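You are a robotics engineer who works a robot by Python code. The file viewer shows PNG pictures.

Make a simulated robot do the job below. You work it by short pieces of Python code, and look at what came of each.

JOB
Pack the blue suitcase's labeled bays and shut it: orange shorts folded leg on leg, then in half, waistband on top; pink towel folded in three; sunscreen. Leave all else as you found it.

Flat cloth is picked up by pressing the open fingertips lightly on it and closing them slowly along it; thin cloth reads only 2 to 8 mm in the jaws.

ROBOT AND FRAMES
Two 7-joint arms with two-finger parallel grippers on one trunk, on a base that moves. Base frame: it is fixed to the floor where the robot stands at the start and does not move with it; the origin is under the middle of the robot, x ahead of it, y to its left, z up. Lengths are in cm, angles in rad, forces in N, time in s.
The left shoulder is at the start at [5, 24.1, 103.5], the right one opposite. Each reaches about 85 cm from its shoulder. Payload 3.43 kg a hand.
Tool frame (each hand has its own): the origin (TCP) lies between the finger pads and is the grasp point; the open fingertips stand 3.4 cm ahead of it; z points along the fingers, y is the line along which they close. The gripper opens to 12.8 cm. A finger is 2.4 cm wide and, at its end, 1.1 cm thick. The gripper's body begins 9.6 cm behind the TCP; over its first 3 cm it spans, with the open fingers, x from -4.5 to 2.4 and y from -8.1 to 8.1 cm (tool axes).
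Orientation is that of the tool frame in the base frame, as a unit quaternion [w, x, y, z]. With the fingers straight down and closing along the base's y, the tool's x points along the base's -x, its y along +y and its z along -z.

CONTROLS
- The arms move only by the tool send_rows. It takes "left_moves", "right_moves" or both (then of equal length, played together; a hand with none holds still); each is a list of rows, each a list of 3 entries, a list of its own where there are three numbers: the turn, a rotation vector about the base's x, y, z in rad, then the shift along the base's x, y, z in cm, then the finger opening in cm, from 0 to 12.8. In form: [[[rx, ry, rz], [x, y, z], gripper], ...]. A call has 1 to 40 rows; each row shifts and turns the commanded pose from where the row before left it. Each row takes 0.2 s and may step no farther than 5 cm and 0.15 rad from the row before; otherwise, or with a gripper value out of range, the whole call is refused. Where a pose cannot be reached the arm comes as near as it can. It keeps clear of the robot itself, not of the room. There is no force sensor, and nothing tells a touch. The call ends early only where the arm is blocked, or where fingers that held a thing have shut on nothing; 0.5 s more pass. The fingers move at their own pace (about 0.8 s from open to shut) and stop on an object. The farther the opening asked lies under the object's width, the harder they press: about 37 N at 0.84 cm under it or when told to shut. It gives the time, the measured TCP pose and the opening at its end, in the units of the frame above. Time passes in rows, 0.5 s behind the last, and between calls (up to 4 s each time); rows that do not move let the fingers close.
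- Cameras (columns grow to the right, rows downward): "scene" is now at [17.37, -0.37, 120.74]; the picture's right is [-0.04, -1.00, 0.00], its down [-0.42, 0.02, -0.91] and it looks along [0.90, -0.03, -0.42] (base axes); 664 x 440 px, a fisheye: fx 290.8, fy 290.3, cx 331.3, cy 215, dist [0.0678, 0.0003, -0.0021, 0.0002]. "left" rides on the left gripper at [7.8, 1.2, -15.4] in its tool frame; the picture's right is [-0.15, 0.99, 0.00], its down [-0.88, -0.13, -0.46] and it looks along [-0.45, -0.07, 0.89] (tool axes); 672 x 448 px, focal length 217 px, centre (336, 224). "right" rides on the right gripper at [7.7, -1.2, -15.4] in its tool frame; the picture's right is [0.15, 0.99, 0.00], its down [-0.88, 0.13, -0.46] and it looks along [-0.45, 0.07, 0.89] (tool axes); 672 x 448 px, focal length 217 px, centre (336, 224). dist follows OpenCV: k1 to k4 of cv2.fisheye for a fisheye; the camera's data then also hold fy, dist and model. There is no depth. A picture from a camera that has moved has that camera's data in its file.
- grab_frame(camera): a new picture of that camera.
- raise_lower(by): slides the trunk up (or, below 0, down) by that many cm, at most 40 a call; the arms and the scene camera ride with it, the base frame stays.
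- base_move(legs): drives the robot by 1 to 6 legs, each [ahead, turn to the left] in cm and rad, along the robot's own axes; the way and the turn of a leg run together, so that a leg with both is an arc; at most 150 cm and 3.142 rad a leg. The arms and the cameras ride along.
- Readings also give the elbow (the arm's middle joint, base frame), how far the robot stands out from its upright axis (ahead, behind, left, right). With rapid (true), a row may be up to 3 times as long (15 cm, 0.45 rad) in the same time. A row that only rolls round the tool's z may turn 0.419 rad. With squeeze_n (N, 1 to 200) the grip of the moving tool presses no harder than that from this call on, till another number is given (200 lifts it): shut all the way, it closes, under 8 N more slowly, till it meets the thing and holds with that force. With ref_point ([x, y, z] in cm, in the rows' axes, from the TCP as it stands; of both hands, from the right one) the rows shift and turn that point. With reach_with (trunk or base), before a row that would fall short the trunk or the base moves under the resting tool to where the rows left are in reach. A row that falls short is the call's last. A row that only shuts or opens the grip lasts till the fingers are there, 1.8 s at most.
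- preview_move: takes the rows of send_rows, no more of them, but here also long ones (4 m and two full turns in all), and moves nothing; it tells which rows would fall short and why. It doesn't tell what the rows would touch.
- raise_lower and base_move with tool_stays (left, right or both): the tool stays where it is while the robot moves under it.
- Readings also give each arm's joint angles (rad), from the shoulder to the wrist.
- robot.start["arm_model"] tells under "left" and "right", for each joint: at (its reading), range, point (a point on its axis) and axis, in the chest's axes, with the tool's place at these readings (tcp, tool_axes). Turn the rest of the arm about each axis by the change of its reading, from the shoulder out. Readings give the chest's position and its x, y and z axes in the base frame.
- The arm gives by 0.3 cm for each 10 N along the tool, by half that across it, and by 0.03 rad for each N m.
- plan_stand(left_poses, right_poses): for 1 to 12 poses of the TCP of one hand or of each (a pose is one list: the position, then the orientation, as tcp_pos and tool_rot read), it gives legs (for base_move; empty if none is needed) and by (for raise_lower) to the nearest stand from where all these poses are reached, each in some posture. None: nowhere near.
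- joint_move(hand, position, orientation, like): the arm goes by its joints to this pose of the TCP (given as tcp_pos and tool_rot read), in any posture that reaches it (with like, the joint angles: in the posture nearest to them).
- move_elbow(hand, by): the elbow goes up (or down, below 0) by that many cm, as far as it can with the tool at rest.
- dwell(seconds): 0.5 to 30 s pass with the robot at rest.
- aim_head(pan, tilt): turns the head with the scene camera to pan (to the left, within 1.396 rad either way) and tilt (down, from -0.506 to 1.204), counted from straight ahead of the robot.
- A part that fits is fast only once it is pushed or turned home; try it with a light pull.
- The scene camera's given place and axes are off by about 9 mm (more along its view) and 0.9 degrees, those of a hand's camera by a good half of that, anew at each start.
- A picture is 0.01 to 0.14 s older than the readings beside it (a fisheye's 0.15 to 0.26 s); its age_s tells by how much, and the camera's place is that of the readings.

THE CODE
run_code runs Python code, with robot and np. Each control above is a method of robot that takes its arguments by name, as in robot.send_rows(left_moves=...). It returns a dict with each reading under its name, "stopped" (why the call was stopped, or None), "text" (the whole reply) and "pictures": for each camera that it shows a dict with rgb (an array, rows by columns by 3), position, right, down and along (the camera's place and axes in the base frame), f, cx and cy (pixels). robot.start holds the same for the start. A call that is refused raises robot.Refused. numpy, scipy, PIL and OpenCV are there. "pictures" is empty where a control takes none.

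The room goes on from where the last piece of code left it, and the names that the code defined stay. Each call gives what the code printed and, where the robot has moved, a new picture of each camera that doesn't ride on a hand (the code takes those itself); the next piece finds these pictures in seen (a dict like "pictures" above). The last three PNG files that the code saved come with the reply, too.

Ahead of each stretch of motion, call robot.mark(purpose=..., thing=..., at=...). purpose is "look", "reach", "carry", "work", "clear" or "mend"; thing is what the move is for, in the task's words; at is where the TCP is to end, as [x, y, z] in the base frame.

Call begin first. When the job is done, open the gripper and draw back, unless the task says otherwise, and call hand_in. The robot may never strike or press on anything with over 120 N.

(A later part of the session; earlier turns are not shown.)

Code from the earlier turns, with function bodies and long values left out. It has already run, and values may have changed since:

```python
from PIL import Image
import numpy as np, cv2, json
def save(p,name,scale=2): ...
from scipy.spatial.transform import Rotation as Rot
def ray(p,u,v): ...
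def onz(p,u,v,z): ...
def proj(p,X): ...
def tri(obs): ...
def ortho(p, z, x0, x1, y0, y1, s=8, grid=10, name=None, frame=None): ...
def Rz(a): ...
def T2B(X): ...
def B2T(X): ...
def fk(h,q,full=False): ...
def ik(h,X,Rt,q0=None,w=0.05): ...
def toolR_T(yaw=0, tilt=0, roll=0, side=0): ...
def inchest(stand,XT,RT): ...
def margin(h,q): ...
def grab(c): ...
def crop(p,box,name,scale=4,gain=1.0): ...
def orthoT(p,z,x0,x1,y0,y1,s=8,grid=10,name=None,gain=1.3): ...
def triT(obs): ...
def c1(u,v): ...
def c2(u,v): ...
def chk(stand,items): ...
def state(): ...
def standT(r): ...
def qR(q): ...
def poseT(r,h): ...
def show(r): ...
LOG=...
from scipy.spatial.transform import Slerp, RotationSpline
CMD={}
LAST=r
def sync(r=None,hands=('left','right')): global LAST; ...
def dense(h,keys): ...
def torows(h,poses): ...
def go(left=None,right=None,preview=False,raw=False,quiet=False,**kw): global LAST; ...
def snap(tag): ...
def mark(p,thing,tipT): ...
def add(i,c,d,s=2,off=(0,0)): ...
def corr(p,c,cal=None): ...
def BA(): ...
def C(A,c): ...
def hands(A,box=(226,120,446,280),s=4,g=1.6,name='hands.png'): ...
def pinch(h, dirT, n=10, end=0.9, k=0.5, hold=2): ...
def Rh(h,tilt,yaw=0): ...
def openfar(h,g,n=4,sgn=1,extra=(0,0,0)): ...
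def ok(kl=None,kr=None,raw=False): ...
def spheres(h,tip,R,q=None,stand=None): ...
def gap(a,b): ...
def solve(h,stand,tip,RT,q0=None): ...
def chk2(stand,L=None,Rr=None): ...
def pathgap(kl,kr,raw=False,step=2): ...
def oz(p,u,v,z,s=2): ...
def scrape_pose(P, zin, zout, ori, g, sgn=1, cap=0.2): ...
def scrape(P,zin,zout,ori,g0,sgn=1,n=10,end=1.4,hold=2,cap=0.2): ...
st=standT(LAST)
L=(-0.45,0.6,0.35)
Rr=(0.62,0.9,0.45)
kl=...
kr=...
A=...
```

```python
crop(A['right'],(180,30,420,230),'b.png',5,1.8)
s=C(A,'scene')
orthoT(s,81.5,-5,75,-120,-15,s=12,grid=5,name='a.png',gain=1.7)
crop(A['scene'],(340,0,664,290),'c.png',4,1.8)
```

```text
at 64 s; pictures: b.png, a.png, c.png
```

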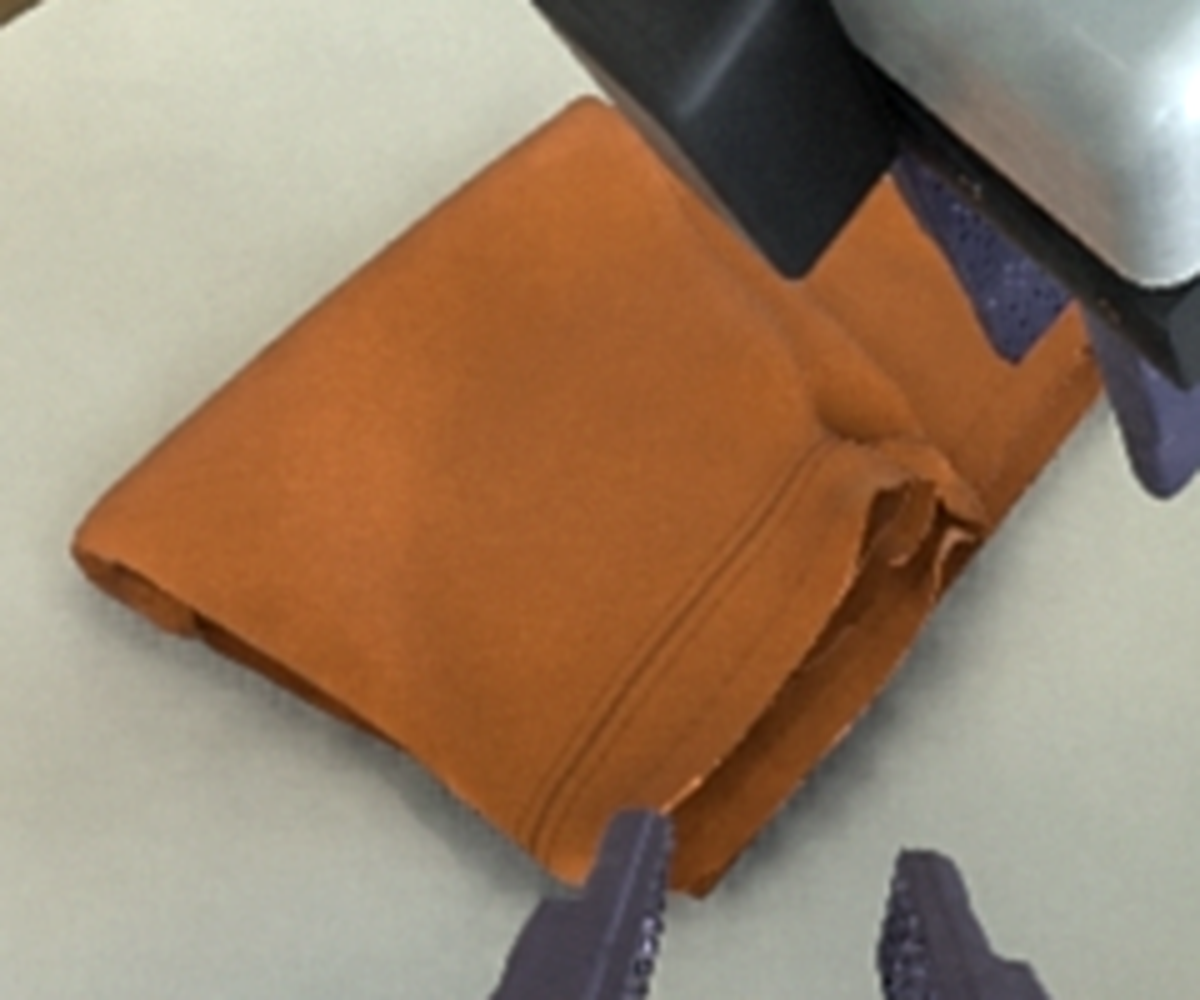

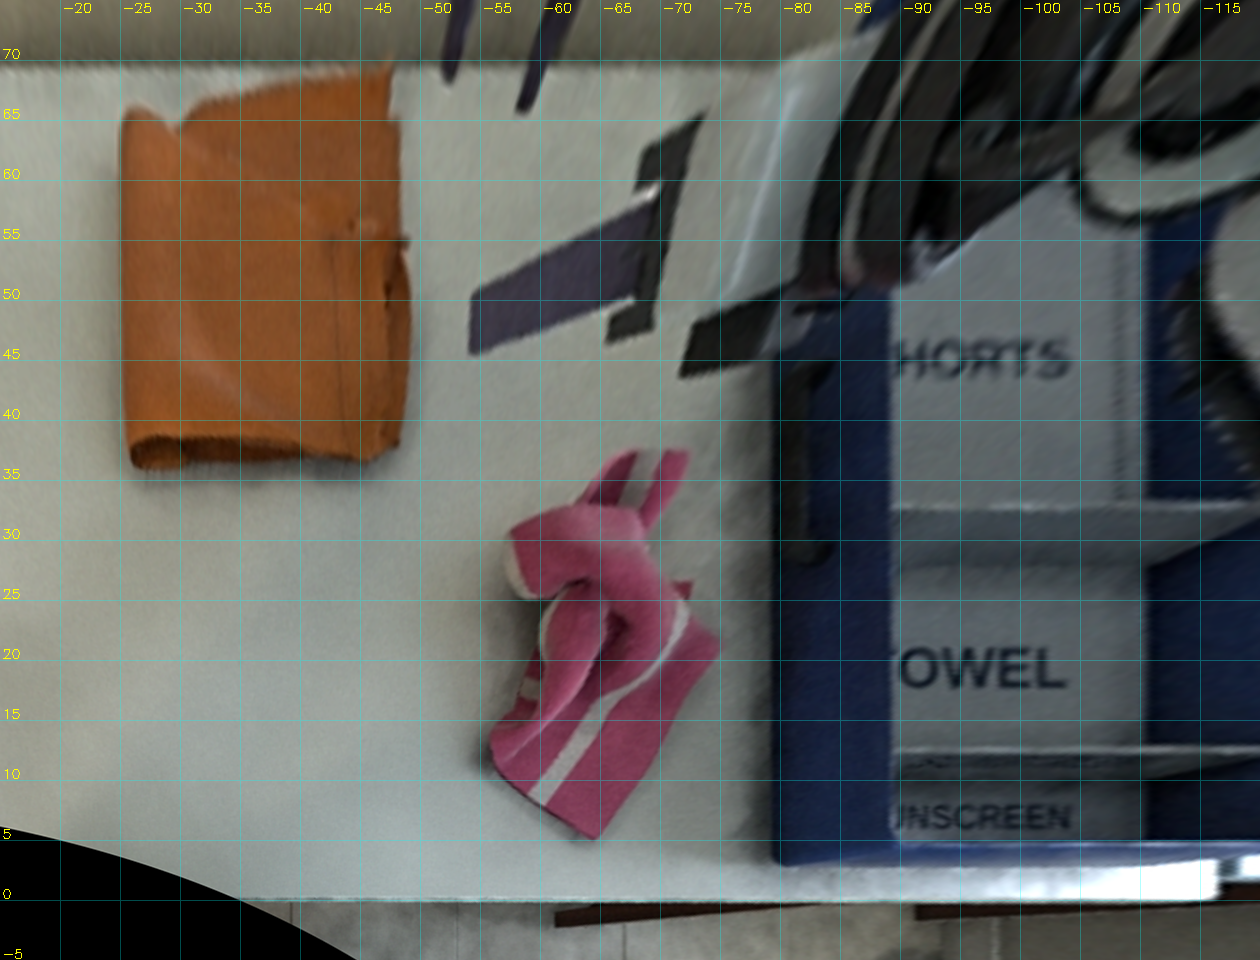

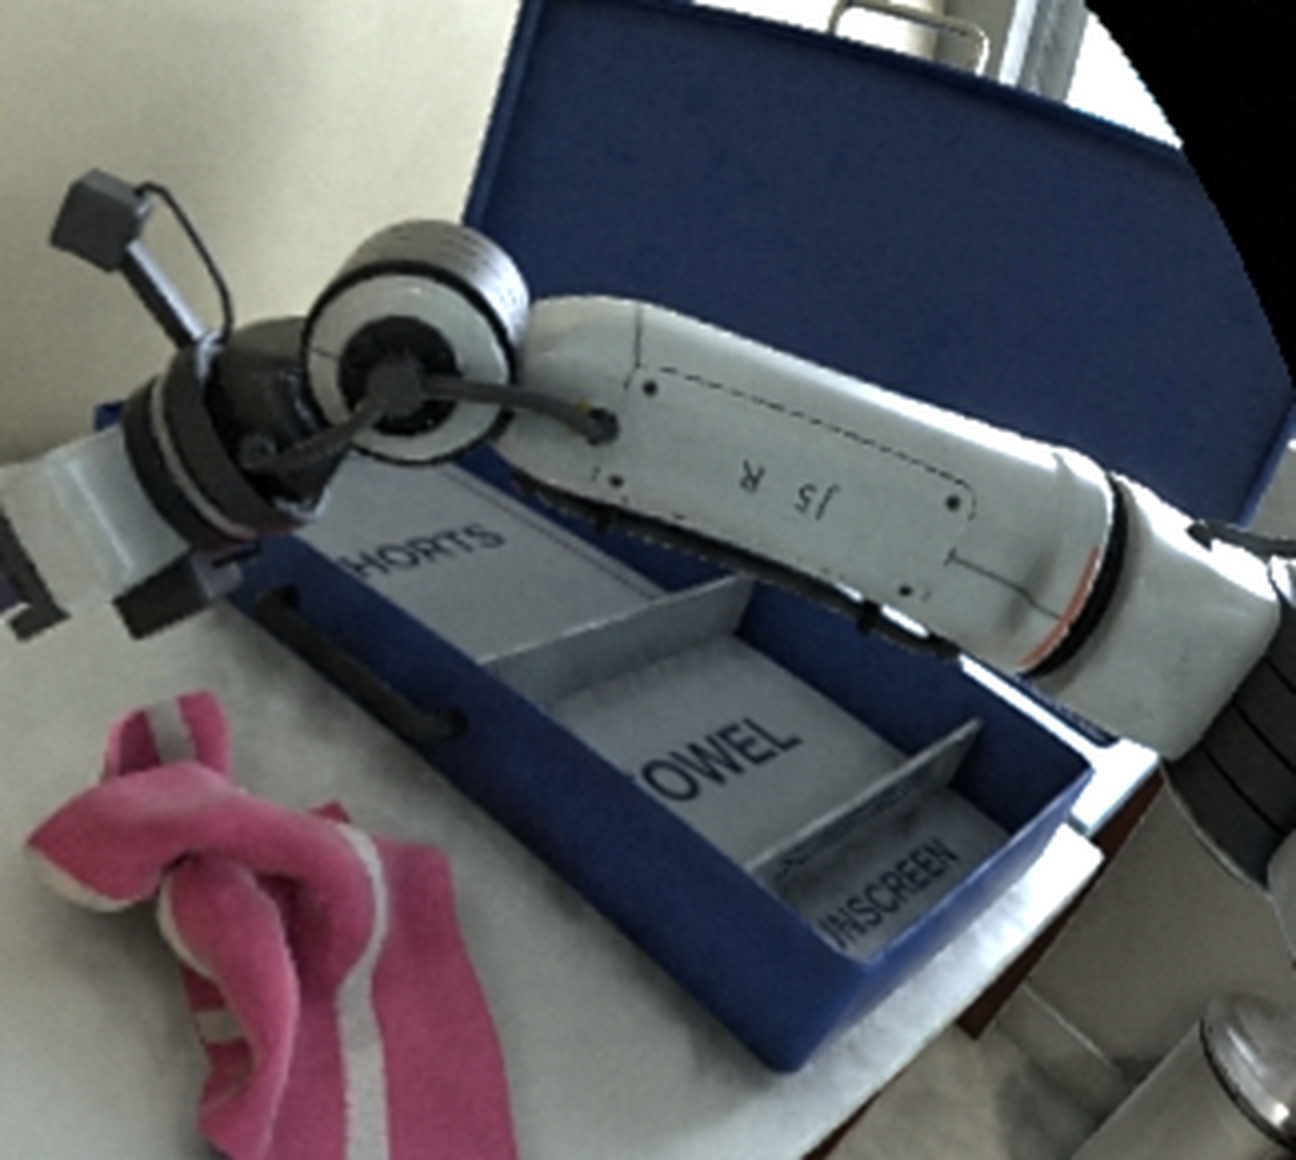

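```python
idx={l['tag']:i for i,l in enumerate(LOG)}; print(idx)
add(idx['rel2'],'scene',dict(NLT=(865,965),NRT=(1091,768),D1R=(752,578),D2R=(978,720),D1RB=(735,632),tc2=(1102,856),HF=(842,2),HN=(986,36)),s=4,off=(340,0))
add(idx['rel2'],'scene',dict(tw=(470.5,301)),s=1)
add(idx['lay2'],'scene',dict(FLT=(1057,166),FRT=(1372,121),FRB=(1362,200)),s=4,off=(100,60))
add(1,'scene',dict(NLT=(637,612),NRT=(817,481),FRT=(342,420),D1R=(586,467),D2R=(746,493),tc2=(873,540),HF=(538,95),HN=(618,92),FRB=(349,474),D1RB=(590,514)),s=4,off=(150,60))
add(2,'scene',dict(NLT=(633,763),NRT=(849,565),FRT=(297,472),FLT=(29,583),D1R=(572,538),D2R=(762,574),tc2=(911,627),FRB=(303,533),D1RB=(580,592),HF=(513,95),HN=(610,91)),s=4,off=(150,60))
add(idx['pre2'],'left',dict(tfl=(514,207)))
add(idx['sweep1'],'left',dict(tfl=(458,333)))
add(idx['sweep1'],'scene',dict(tfl=(408,287)),s=4,off=(150,60))
add(idx['sweep1'],'scene',dict(tw=(592,376.5),tc=(122.5,393),FLT=(541,138)),s=1)
PT=BA()
```

```text
{'0': 0, '1': 1, '2': 2, 'stand1': 3, 'pre1': 4, 'touch1': 5, 'pinch1': 6, 'mid1': 7, 'lay1': 8, 'open1': 9, 'open1b': 10, 'sweep1': 11, 'pre2': 12, 'touch2': 13, 'pinch2': 14, 'lift2': 15, 'lay2': 16, 'rel2': 17}
scene [ 0.365 -0.715  0.589 -0.001 -0.007  0.011]
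left [ 0.478 -0.053  0.407 -0.003 -0.006  0.001]
right [-0.104  0.071 -0.305  0.004  0.005 -0.002]
D1R [  28.33 -111.6    85.68] [1.11 1.09 0.61]
D1RB [  28.32 -112.21   80.8 ] [1.07 1.12 0.68]
D2R [  10.66 -112.31   85.55] [0.54 0.79 0.44]
FLT [ 64.93 -81.77  86.72] [1.51 0.53 0.62]
FRB [  62.09 -111.12   81.  ] [2.37 1.4  0.97]
FRT [  66.51 -115.33   86.04] [2.6  1.55 0.91]
HF [  38.37 -120.59  122.36] [1.14 1.08 0.28]
HFI [ 39.05 -48.9   80.45] [0.2  0.1  0.22]
HFO [ 66.   -48.82  81.44] [0.93 0.19 0.55]
HN [  27.76 -119.5   122.42] [0.88 1.02 0.25]
HNI [ 32.12 -48.92  80.52] [0.14 0.08 0.21]
HNO [  4.09 -48.87  80.94] [0.07 0.08 0.2 ]
NLT [  3.14 -81.11  87.69] [0.29 0.42 0.34]
NRT [   3.2  -111.79   87.74] [0.48 0.81 0.43]
Tj [35.78 -7.21 80.52] [0.27 0.12 0.34]
WF [55.25 -1.14 81.16] [0.68 0.39 0.49]
WN [16.32 -1.1  81.28] [0.07 0.07 0.2 ]
cc1 [16.01 36.88 80.36] [0.09 0.21 0.26]
cc2 [15.71  7.43 80.28] [0.07 0.08 0.21]
cr [ 35.78 -30.15  80.3 ] [0.12 0.07 0.2 ]
tc [ 0.39  0.27 79.96] [0.06 0.06 0.19]
tc2 [   0.2  -118.69   80.39] [0.44 0.84 0.47]
tfl [72.02  0.38 80.11] [0.21 0.13 0.25]
tw [  5.16 -65.29  80.69] [0.1  0.15 0.24]
wc [12.35  2.81 77.38] [0.12 0.1  0.63]
rms 0.43720013646583344 [((4, 'scene', 'HNI'), array([-1.7, -0.5]))]
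at 64 s; pictures: none, as the robot has not moved
```

```python
OL=(-np.pi/2,0.2,0); OR=(-np.pi/2,0.0,0)
st=standT(LAST)
for hd in (-0.05,-0.12):
    s2=(st[0],st[1],hd,st[3])
    for g in (7.5,1.4):
        a=scrape_pose((42,-29),81.0,80,OL,g,-1,0.25); b=scrape_pose((43,-45.3),81.0,80,OR,g,-1,0.25)
        chk2(s2,a[:2],b[:2])
    chk2(s2,((40,-29,117),toolR_T(-0.2,0.9,np.pi/2,0)),((41,-45.3,117),toolR_T(0.05,0.9,np.pi/2,0)))
print(a,b)
for s2 in [(-20,-68,-0.2,103.5),(-20,-68,-0.2,112),(-19,-72,-0.22,110)]:
    chk2(s2,((58,-87,117),toolR_T(-0.5,1.3,np.pi/2,0)),((59,-103.3,117),toolR_T(-0.2,1.3,np.pi/2,0)))
    chk2(s2,((59,-87,107),toolR_T(-0.5,1.15,np.pi/2,0)),((60,-103.3,107),toolR_T(-0.2,1.15,np.pi/2,0)))
    chk2(s2,((34,-87,83),toolR_T(-0.3,0.5,np.pi/2,-0.3)),((35,-103.3,83),toolR_T(-0.1,0.5,np.pi/2,-0.15)))
```

```text
[-19.83 -30.74  -0.05 103.55] l [ 1.93  0.23 -2.07  1.23 -1.05  1.09  2.45] err 0.0 m 0.49 r [ 1.73  0.33 -1.72  1.16 -1.48  1.45 -0.8 ] err 0.0 m 0.55 gap 2.9
[-19.83 -30.74  -0.05 103.55] l [ 1.92  0.24 -2.07  1.26 -1.19  1.    2.5 ] err 0.0 m 0.49 r [ 1.74  0.34 -1.76  1.2  -1.55  1.33 -0.76] err 0.0 m 0.68 gap 2.9
[-19.83 -30.74  -0.05 103.55] l [ 2.43  0.36 -1.76  1.46 -1.53  1.27  2.57] err 0.0 m 0.44 r [ 2.3   0.5  -1.6   1.48 -1.67  1.38 -0.65] err 0.0 m 0.63 gap 4.1
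[-19.83 -30.74  -0.12 103.55] l [ 1.99  0.33 -2.14  1.34 -1.04  1.05  2.49] err 0.0 m 0.43 r [ 1.71  0.21 -1.71  1.04 -1.47  1.46 -0.86] err 0.0 m 0.55 gap 2.9
[-19.83 -30.74  -0.12 103.55] l [ 1.97  0.34 -2.13  1.36 -1.2   0.97  2.55] err 0.0 m 0.44 r [ 1.72  0.22 -1.74  1.08 -1.55  1.33 -0.82] err 0.0 m 0.62 gap 2.9
[-19.83 -30.74  -0.12 103.55] l [ 2.45  0.44 -1.76  1.53 -1.55  1.31  2.6 ] err 0.0 m 0.40 r [ 2.28  0.42 -1.59  1.41 -1.65  1.34 -0.69] err 0.0 m 0.67 gap 4.1
(array([ 41.263, -30.176,  80.652]), array([[ 0.049,  0.969,  0.242],
       [ 0.98 ,  0.   , -0.199],
       [-0.192,  0.247, -0.95 ]]), 1.4) (array([ 42.322, -45.3  ,  80.421]), array([[-0.   ,  0.969,  0.247],
       [ 1.   ,  0.   ,  0.   ],
       [ 0.   ,  0.247, -0.969]]), 1.4)
[-20.  -68.   -0.2 103.5] l [ 2.01  0.04 -1.69  0.79 -1.94  0.69  2.33] err 0.0 m 0.44 r [ 2.05  0.3  -1.84  0.82 -1.96  0.7  -0.75] err 0.0 m 0.70 gap 4.4
[-20.  -68.   -0.2 103.5] l [ 1.92  0.02 -1.78  0.77 -1.84  0.68  2.29] err 0.0 m 0.42 r [ 1.93  0.28 -1.84  0.79 -1.91  0.72 -0.8 ] err 0.0 m 0.68 gap 4.0
[-20.  -68.   -0.2 103.5] l [ 1.72  0.22 -1.69  1.56 -1.85  1.07  3.  ] err 0.0 m 0.00 r [ 1.89  0.75 -1.9   1.72 -1.85  1.21 -0.67] err 0.0 m 0.66 gap 3.8
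[-20.  -68.   -0.2 112. ] l [ 1.78  0.13 -1.51  1.   -2.36  0.74  2.52] err 0.0 m 0.48 r [ 1.96  0.38 -1.92  1.03 -2.24  0.65 -0.42] err 0.0 m 0.62 gap 4.4
[-20.  -68.   -0.2 112. ] l [ 1.68  0.09 -1.57  0.91 -2.26  0.71  2.43] err 0.0 m 0.49 r [ 1.84  0.33 -1.95  0.93 -2.11  0.63 -0.52] err 0.0 m 0.62 gap 4.0
[-20.  -68.   -0.2 112. ] l [ 1.43  0.22 -1.59  1.54 -2.13  1.1   2.99] err 0.0 m 0.02 r [ 1.77  0.72 -2.02  1.71 -2.    1.06 -0.55] err 0.0 m 0.55 gap 3.8
[-19.   -72.    -0.22 110.  ] l [ 1.82  0.3  -1.51  1.2  -2.33  0.8   2.53] err 0.0 m 0.47 r [ 2.01  0.3  -1.91  1.05 -2.22  0.73 -0.39] err 0.0 m 0.64 gap 4.4
[-19.   -72.    -0.22 110.  ] l [ 1.67  0.28 -1.47  1.14 -2.31  0.82  2.43] err 0.0 m 0.55 r [ 1.89  0.26 -1.94  0.97 -2.12  0.71 -0.46] err 0.0 m 0.63 gap 4.0
[-19.   -72.    -0.22 110.  ] l [ 1.42  0.38 -1.53  1.74 -2.14  1.18  3.  ] err 0.0 m 0.00 r [ 1.81  0.63 -2.    1.76 -1.97  1.12 -0.46] err 0.0 m 0.57 gap 3.8
at 64 s; pictures: none, as the robot has not moved
```

```python
def RLp(tau,sig=0.5): return toolR_T(-np.pi/2,sig,np.pi,tau)
def RRp(tau,sig=0.05): return toolR_T(-np.pi/2,sig,0,tau)
OL=(-np.pi/2,0.5,np.pi); OR=(-np.pi/2,0.0,0)
s2=(st[0],st[1],-0.1,st[3])
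for g in (7.5,1.4):
    a=scrape_pose((42,-29),81.0,80,OL,g,-1,0.25); b=scrape_pose((43,-45.3),81.0,80,OR,g,-1,0.25)
    chk2(s2,a[:2],b[:2])
print(a,RLp(0.25))
chk2(s2,((40,-30,117),RLp(0.9)),((41,-45.3,117),RRp(0.9)))
def elbowT(h,s2,tip,R):
    q,e,er=solve(h,s2,tip,R); _,_,pts=fk(h,q,True); o=np.array([s2[0],s2[1],s2[3]]); return (Rz(s2[2])@pts[3]+o).round(0),(Rz(s2[2])@pts[5]+o).round(0)
for s2 in [(-20,-66,-0.2,103.5),(-20,-68,-0.2,112)]:
    for X,z,tau in [(59,117,1.3),(60,107,1.15),(48,95,0.8),(35,83,0.4)]:
        chk2(s2,((X-1,-88,z),RLp(tau)),((X,-103.3,z),RRp(tau,0.1))); print('     ',elbowT('right',s2,(X,-103.3,z),RRp(tau,0.1)))
```

```text
[-19.83 -30.74  -0.1  103.55] l [ 1.65  0.59 -1.66  1.42 -1.26  1.07 -0.74] err 0.0 m 0.90 r [ 1.72  0.24 -1.71  1.08 -1.47  1.46 -0.84] err 0.0 m 0.55 gap 3.4
[-19.83 -30.74  -0.1  103.55] l [ 1.65  0.59 -1.69  1.42 -1.35  0.97 -0.75] err 0.0 m 0.88 r [ 1.73  0.25 -1.75  1.11 -1.55  1.33 -0.8 ] err 0.0 m 0.65 gap 3.4
(array([ 41.179, -30.053,  80.978]), array([[-0.119, -0.969,  0.217],
       [-0.878, -0.   , -0.479],
       [ 0.465, -0.247, -0.85 ]]), 1.4) [[-0.119 -0.969  0.217]
 [-0.878 -0.    -0.479]
 [ 0.465 -0.247 -0.85 ]]
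[-19.83 -30.74  -0.1  103.55] l [ 2.26  0.65 -1.58  1.61 -1.51  1.09 -0.61] err 0.0 m 0.71 r [ 2.3   0.38 -1.62  1.4  -1.7   1.41 -0.6 ] err 0.0 m 0.59 gap 2.6
[-20.  -66.   -0.2 103.5] l [ 2.08 -0.08 -1.97  0.68 -1.71  0.54 -0.64] err 0.0 m 0.32 r [ 2.    0.37 -1.75  0.8  -1.83  0.63 -1.04] err 0.0 m 0.76 gap 1.9
      (array([   5., -105.,  116.]), array([  33., -101.,  124.]))
[-20.  -66.   -0.2 103.5] l [ 1.95 -0.07 -1.97  0.69 -1.69  0.53 -0.62] err 0.0 m 0.34 r [ 1.89  0.35 -1.75  0.76 -1.8   0.66 -1.09] err 0.0 m 0.73 gap 1.9
      (array([   6., -105.,  113.]), array([  35., -101.,  118.]))
[-20.  -66.   -0.2 103.5] l [ 2.    0.1  -1.98  1.24 -1.75  0.69 -0.18] err 0.0 m 0.50 r [ 1.91  0.64 -1.8   1.32 -1.81  0.97 -0.92] err 0.0 m 0.77 gap 1.9
      (array([   1., -112.,  112.]), array([  29., -101.,  114.]))
[-20.  -66.   -0.2 103.5] l [ 1.87  0.16 -1.91  1.5  -1.66  0.79 -0.01] err 0.0 m 0.56 r [ 1.84  0.78 -1.82  1.58 -1.7   1.24 -0.92] err 0.0 m 0.75 gap 1.8
      (array([  -2., -115.,  109.]), array([  25., -101.,  108.]))
[-20.  -68.   -0.2 112. ] l [ 2.12 -0.   -2.27  1.   -2.1   0.39  0.03] err 0.0 m 0.29 r [ 1.95  0.44 -1.9   1.04 -2.14  0.55 -0.59] err 0.0 m 0.67 gap 1.9
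      (array([   4., -109.,  122.]), array([  33., -101.,  124.]))
[-20.  -68.   -0.2 112. ] l [ 1.97 -0.02 -2.29  0.93 -1.99  0.35 -0.06] err 0.0 m 0.28 r [ 1.83  0.38 -1.92  0.94 -2.02  0.54 -0.72] err 0.0 m 0.64 gap 1.9
      (array([   6., -108.,  119.]), array([  35., -101.,  118.]))
[-20.  -68.   -0.2 112. ] l [ 1.95  0.11 -2.17  1.35 -2.    0.54  0.12] err 0.0 m 0.39 r [ 1.82  0.62 -1.92  1.4  -1.97  0.84 -0.71] err 0.0 m 0.65 gap 1.9
      (array([   2., -114.,  118.]), array([  29., -101.,  114.]))
[-20.  -68.   -0.2 112. ] l [ 1.78  0.16 -2.08  1.54 -1.85  0.62  0.15] err 0.0 m 0.49 r [ 1.73  0.73 -1.94  1.6  -1.82  1.07 -0.78] err 0.0 m 0.63 gap 1.8
      (array([  -0., -116.,  115.]), array([  25., -101.,  108.]))
at 64 s; pictures: none, as the robot has not moved
```

```python
mark('reach','orange shorts',(38.7,-45.3,87))
r=robot.base_move(legs=[[0,0.24]]); sync(r); show(r)
a=scrape_pose((42,-29),81.0,80,OL,8,-1,0.25); b=scrape_pose((43,-45.3),81.0,80,OR,8.5,-1,0.25)
kl=[(6,(46,-29,91),Slerp([0,1],Rot.from_matrix([CMD['left'][1],a[1]]))(0.45).as_matrix(),6),(16,a[0]+[0,0,7],a[1],8)]
kr=[(16,b[0]+[0,0,7],b[1],8.5)]
if pathgap(kl,kr)>0.8 and ok(kl,kr):
    r=go(kl,kr)
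    A=snap('pre3'); hands(A,box=(116,0,556,330),s=2)
```

```text
t 65.8 stopped None stand [-19.838 -30.736  -0.095 103.55 ]
  left tcp [ 52.98 -34.54  92.73] tip [ 54.97 -34.53  89.97] z [ 0.583  0.004 -0.812] y [-0.064 -0.997 -0.052] w 4.03 q [ 1.85 -0.1  -1.96  0.63 -1.54  1.13  0.8 ] elb [ 16. -15. 111.]
  right tcp [ 38.4  -40.95  92.22] tip [ 40.14 -39.06  89.99] z [ 0.511  0.556 -0.656] y [ 0.671 -0.735 -0.099] w 4.07 q [ 1.66  0.7  -1.56  1.68 -1.56  0.78  0.22] elb [  6. -76. 106.]
gaps [5.3, 7.3, 9.7, 8.6, 7.4, 6.4, 5.3, 4.1, 3.4]
16 rows {'left_moves': (2.31, 0.113), 'right_moves': (0.35, 0.074)} every row is in reach
t 69.4 stopped None stand [-19.847 -30.734  -0.095 103.56 ]
  left tcp [ 37.64 -28.36  91.09] tip [ 37.97 -29.99  88.13] z [ 0.099 -0.48  -0.871] y [-0.993  0.003 -0.114] w 8.03 q [ 1.8   0.57 -1.68  1.38 -1.14  1.17 -0.74] elb [ 15.   5. 110.]
  right tcp [ 38.4  -45.32  90.96] tip [ 38.76 -45.31  87.58] z [ 0.106  0.004 -0.994] y [ 0.994 -0.004  0.106] w 8.46 q [ 1.83  0.23 -1.66  1.03 -1.41  1.58 -0.87] elb [ 12. -63. 111.]
  err left [ 0.01  0.06 -0.  ] [-0.001 -0.003 -0.004]
  err right [-0.01 -0.01  0.03] [ 0.004 -0.001 -0.003]
at 69 s; pictures: scene, hands.png
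```

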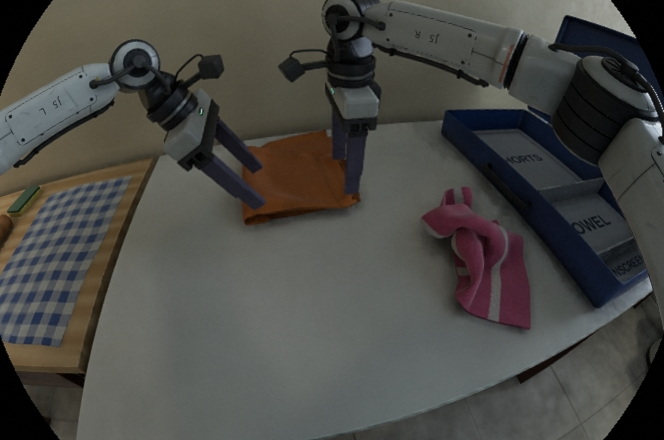

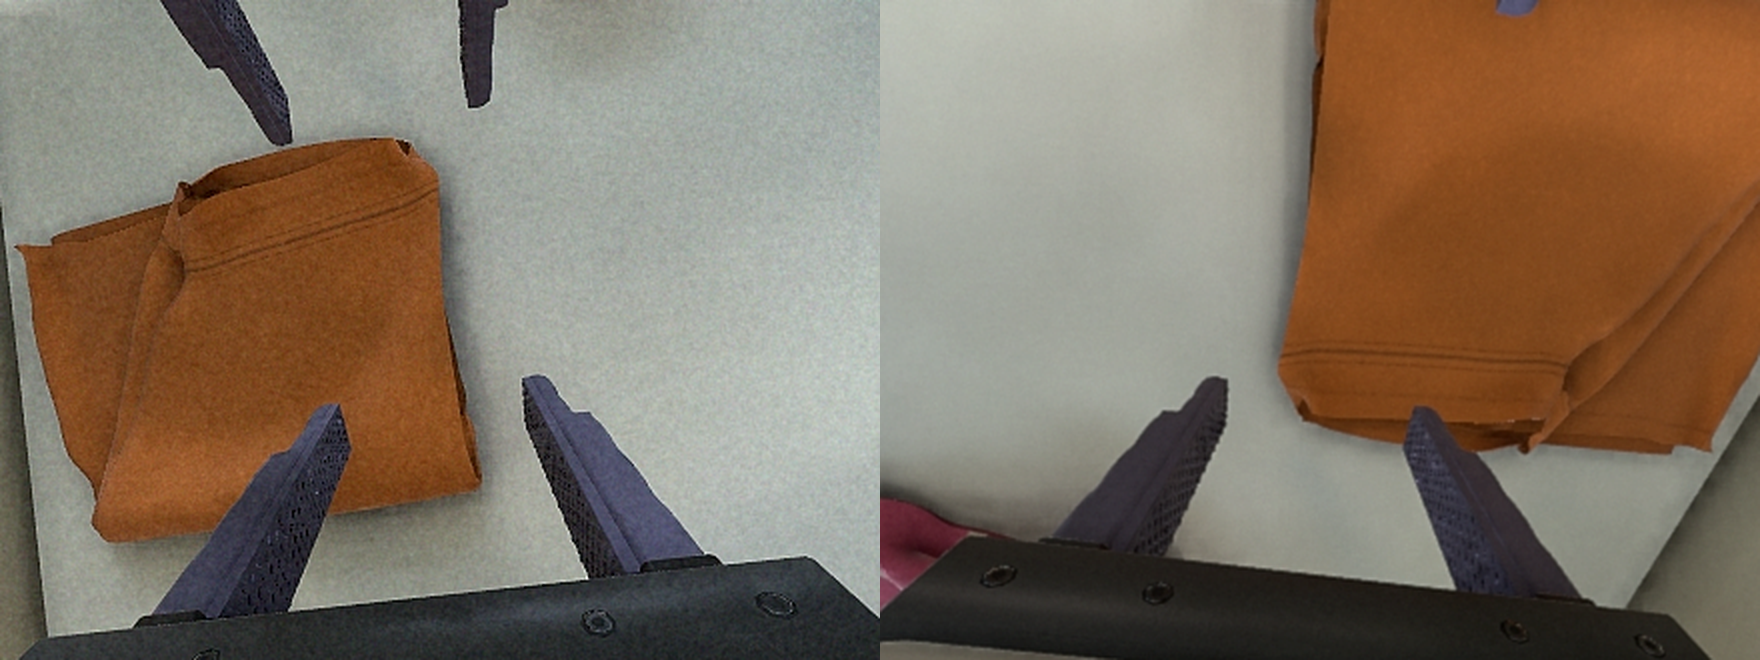

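```python
i1=orthoT(C(A,'left'),82,30,72,-55,-20,s=18,grid=5,gain=1.7); i2=orthoT(C(A,'right'),82,30,72,-55,-20,s=18,grid=5,gain=1.7)
Image.fromarray(np.hstack([i1,i2])).save('a.png')
```

```text
at 69 s; pictures: a.png
```

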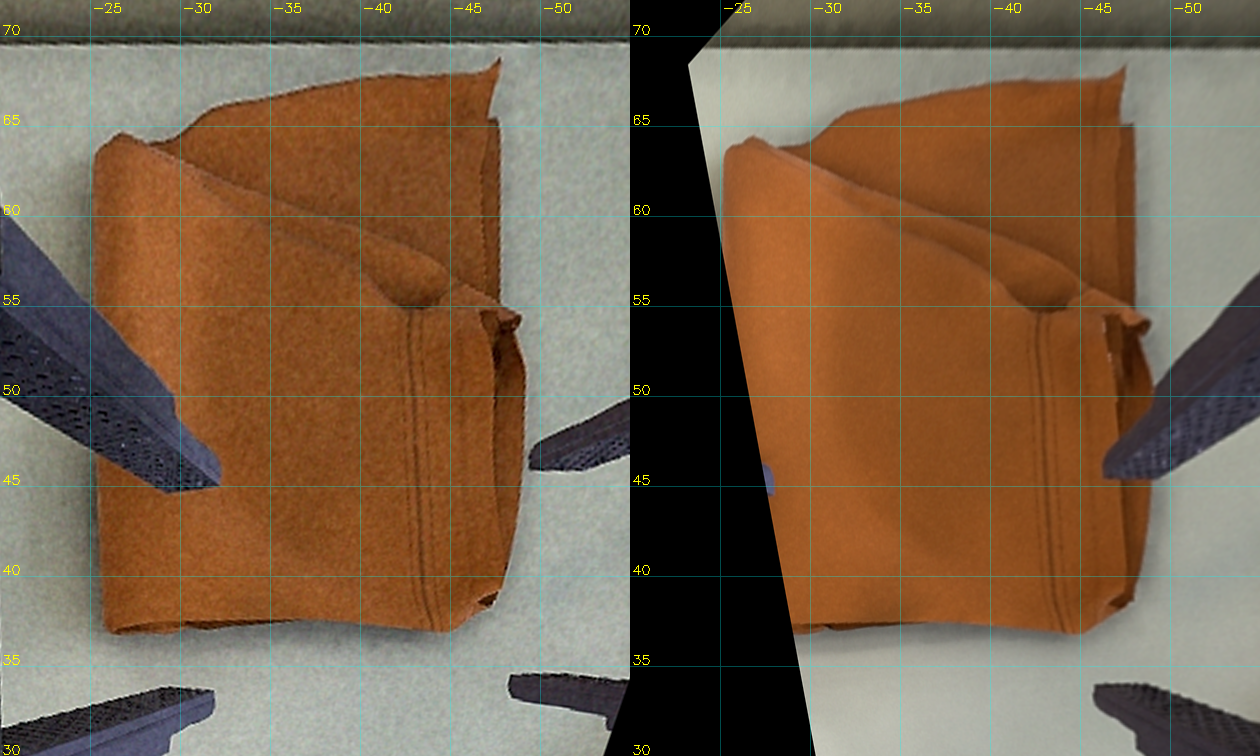

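```python
PL=(42.3,-28.6); PR=(43.3,-44.6)
a=scrape_pose(PL,80.9,79.9,OL,7.0,-1,0.27); b=scrape_pose(PR,80.9,79.9,OR,7.8,-1,0.27)
kl=[(4,a[0]+[0,0,1.2],a[1],7.0),(7,a[0],None,None)]; kr=[(4,b[0]+[0,0,1.2],b[1],7.8),(7,b[0],None,None)]
if ok(kl,kr):
    mark('reach','orange shorts',b[0])
    r=go(kl,kr)
    A=snap('touch3'); hands(A,name='a.png')
    e=[poseT(r,h)[0][2]+3.4*poseT(r,h)[1][2,2]-CMD[h][0][2] for h in ('left','right')]
    if max(e)<0.45:
        pl=scrape(PL,80.85,79.85,OL,7.0,-1,n=11,end=1.8,cap=0.27); pr=scrape(PR,80.85,79.85,OR,7.8,-1,n=11,end=1.8,cap=0.27)
        mark('work','orange shorts',pr[-1][0])
        r=go(pl,pr,raw=True)
        A=snap('pinch3'); hands(A,box=(176,40,496,280),s=3)
```

```text
7 rows {'left_moves': (2.01, 0.003), 'right_moves': (2.01, 0.002)} every row is in reach
t 71.3 stopped None stand [-19.889 -30.734  -0.095 103.57 ]
  left tcp [ 38.39 -27.95  84.06] tip [ 38.77 -29.58  81.1 ] z [ 0.112 -0.481 -0.87 ] y [-0.992 -0.003 -0.126] w 6.95 q [ 1.68  0.58 -1.71  1.4  -1.22  1.05 -0.78] elb [ 16.   6. 106.]
  right tcp [ 39.08 -44.6   84.02] tip [ 39.48 -44.6   80.64] z [ 0.118  0.001 -0.993] y [0.993 0.003 0.118] w 7.78 q [ 1.72  0.23 -1.71  1.06 -1.48  1.46 -0.84] elb [ 13. -63. 108.]
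  err left [0.01 0.07 0.07] [-0.002 -0.001  0.003]
  err right [0.06 0.   0.19] [ 0.001 -0.005  0.004]
t 75.0 stopped None stand [-19.988 -30.719  -0.095 103.57 ]
  left tcp [ 40.44 -28.01  84.33] tip [ 41.28 -29.65  81.47] z [ 0.247 -0.482 -0.841] y [-0.96   0.    -0.282] w 1.48 q [ 1.69  0.6  -1.73  1.45 -1.35  0.93 -0.76] elb [ 15.   6. 106.]
  right tcp [ 41.45 -44.47  84.25] tip [ 42.4  -44.48  80.98] z [ 0.278 -0.001 -0.961] y [0.961 0.003 0.278] w 0.97 q [ 1.72  0.26 -1.73  1.15 -1.59  1.33 -0.77] elb [ 12. -64. 108.]
  err left [0.   0.01 0.56] [-0.003 -0.015 -0.001]
  err right [-0.04  0.12  0.63] [-0.002 -0.012  0.003]
at 75 s; pictures: scene, a.png, hands.png
```

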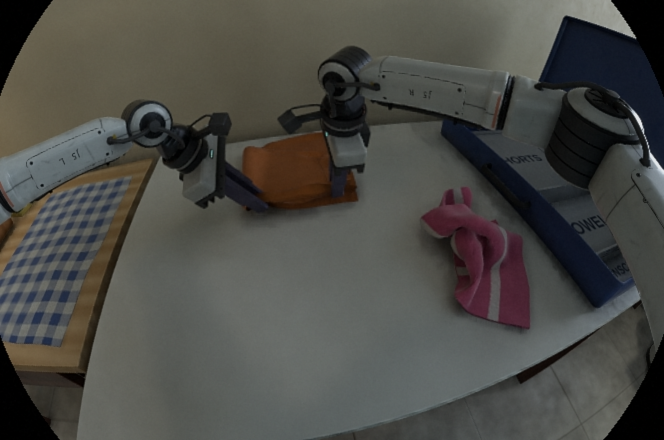

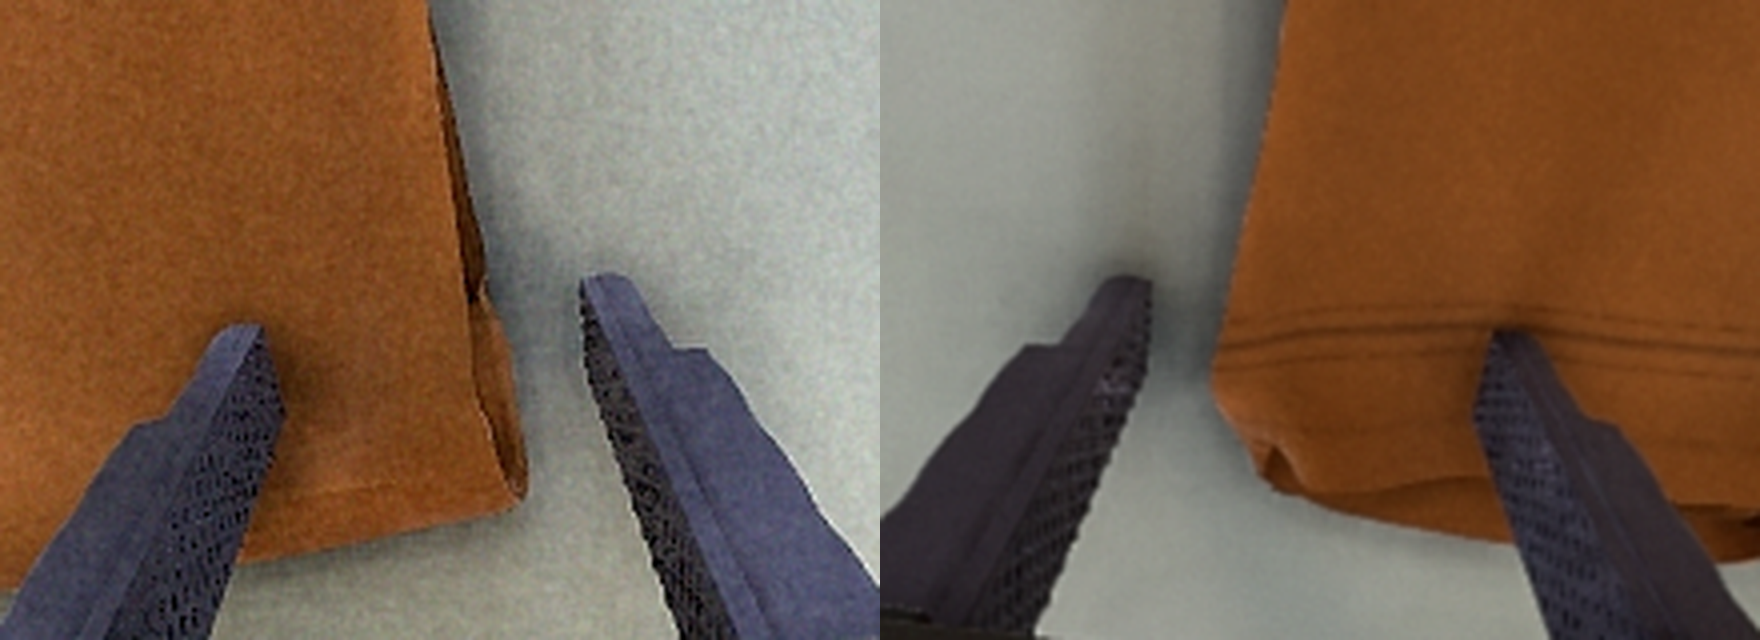

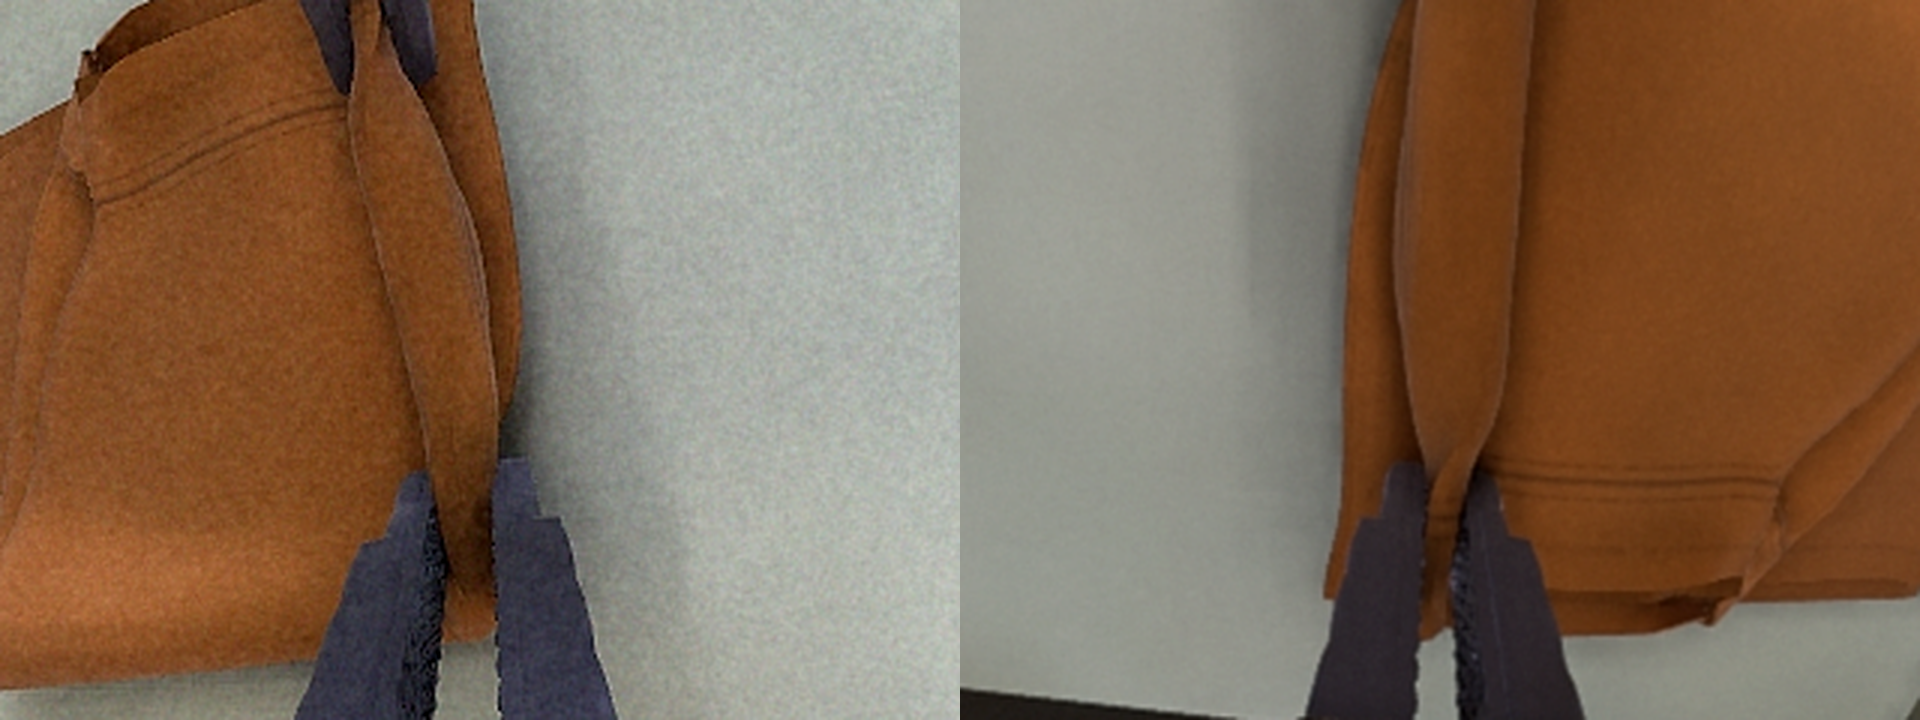

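```python
rr=C(A,'right'); l=C(A,'left')
for u,v in [(1325,597),(1342,450),(1350,250),(1385,50)]:
    print([B2T(onz(rr,176+(u-960)/3,40+v/3,z)).round(2) for z in (80.3,81.3)])
for u,v in [(475,0),(520,300)]:
    print([B2T(onz(l,176+u/3,40+v/3,z)).round(2) for z in (80.3,81.3)])
crop(A['scene'],(220,130,400,240),'a.png',8,1.9)
```

```text
[array([ 39.1 , -48.25,  80.3 ]), array([ 38.92, -47.62,  81.3 ])]
[array([ 39.23, -43.07,  80.3 ]), array([ 39.05, -42.72,  81.3 ])]
[array([ 38.97, -37.59,  80.3 ]), array([ 38.8 , -37.54,  81.3 ])]
[array([ 39.4 , -33.24,  80.3 ]), array([ 39.21, -33.42,  81.3 ])]
[array([ 39.22, -45.43,  80.3 ]), array([ 38.97, -44.51,  81.3 ])]
[array([ 39.1 , -35.62,  80.3 ]), array([ 38.85, -35.2 ,  81.3 ])]
at 75 s; pictures: a.png
```

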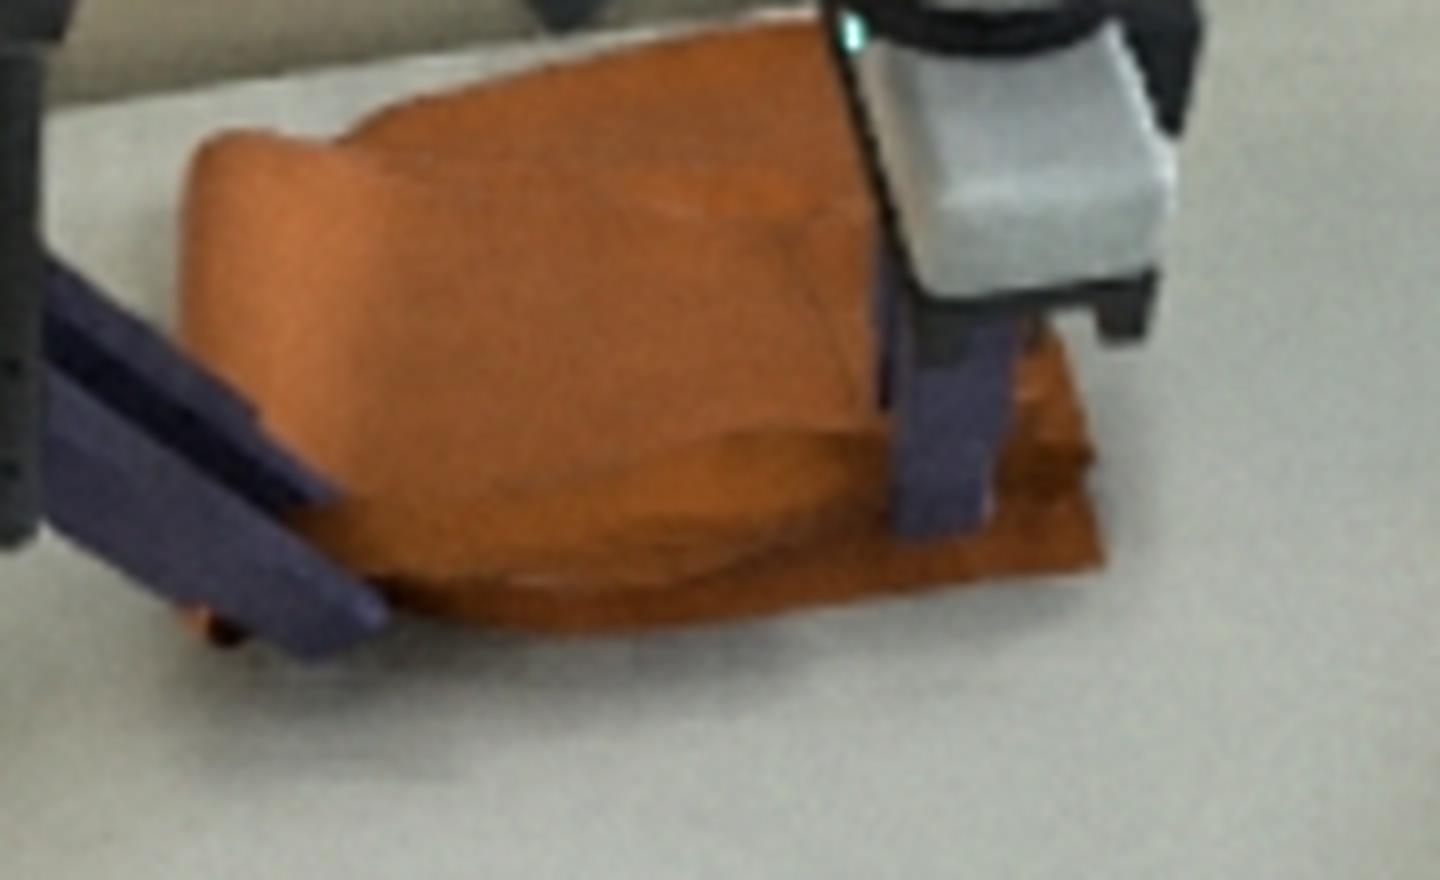

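```python
PR=(44.0,-44.8)
b=scrape_pose(PR,81.4,79.85,OR,6.8,-1,0.6)
x0=CMD['right'][0]
kr=[(2,x0+[0.1,0,1.4],None,1.6),(6,b[0]+[0,0,1.5],b[1],6.8),(9,b[0],None,None)]
kl=[(2,CMD['left'][0]+[0,0,0.45],None,None),(9,None,None,None)]
if ok(kl,kr):
    mark('mend','orange shorts',b[0])
    r=go(kl,kr)
    A=snap('touch3b'); hands(A,box=(176,40,496,280),s=3); crop(A['scene'],(220,130,400,240),'a.png',8,1.9)
```

```text
9 rows {'left_moves': (0.29, 0.0), 'right_moves': (0.87, 0.017)} every row is in reach
t 77.1 stopped None stand [-19.908 -30.729  -0.095 103.58 ]
  left tcp [ 40.52 -28.    84.56] tip [ 41.33 -29.63  81.69] z [ 0.238 -0.48  -0.845] y [-0.962  0.002 -0.272] w 1.44 q [ 1.69  0.6  -1.73  1.44 -1.34  0.94 -0.76] elb [ 15.   6. 106.]
  right tcp [ 39.92 -44.84  84.31] tip [ 40.62 -44.84  80.98] z [ 0.206  0.001 -0.979] y [ 0.979 -0.003  0.206] w 6.8 q [ 1.72  0.27 -1.71  1.14 -1.54  1.39 -0.78] elb [ 12. -64. 108.]
  err left [0.05 0.02 0.33] [ 0.    -0.006 -0.002]
  err right [-0.05 -0.04  0.26] [ 0.002 -0.007 -0.002]
at 77 s; pictures: scene, hands.png, a.png
```

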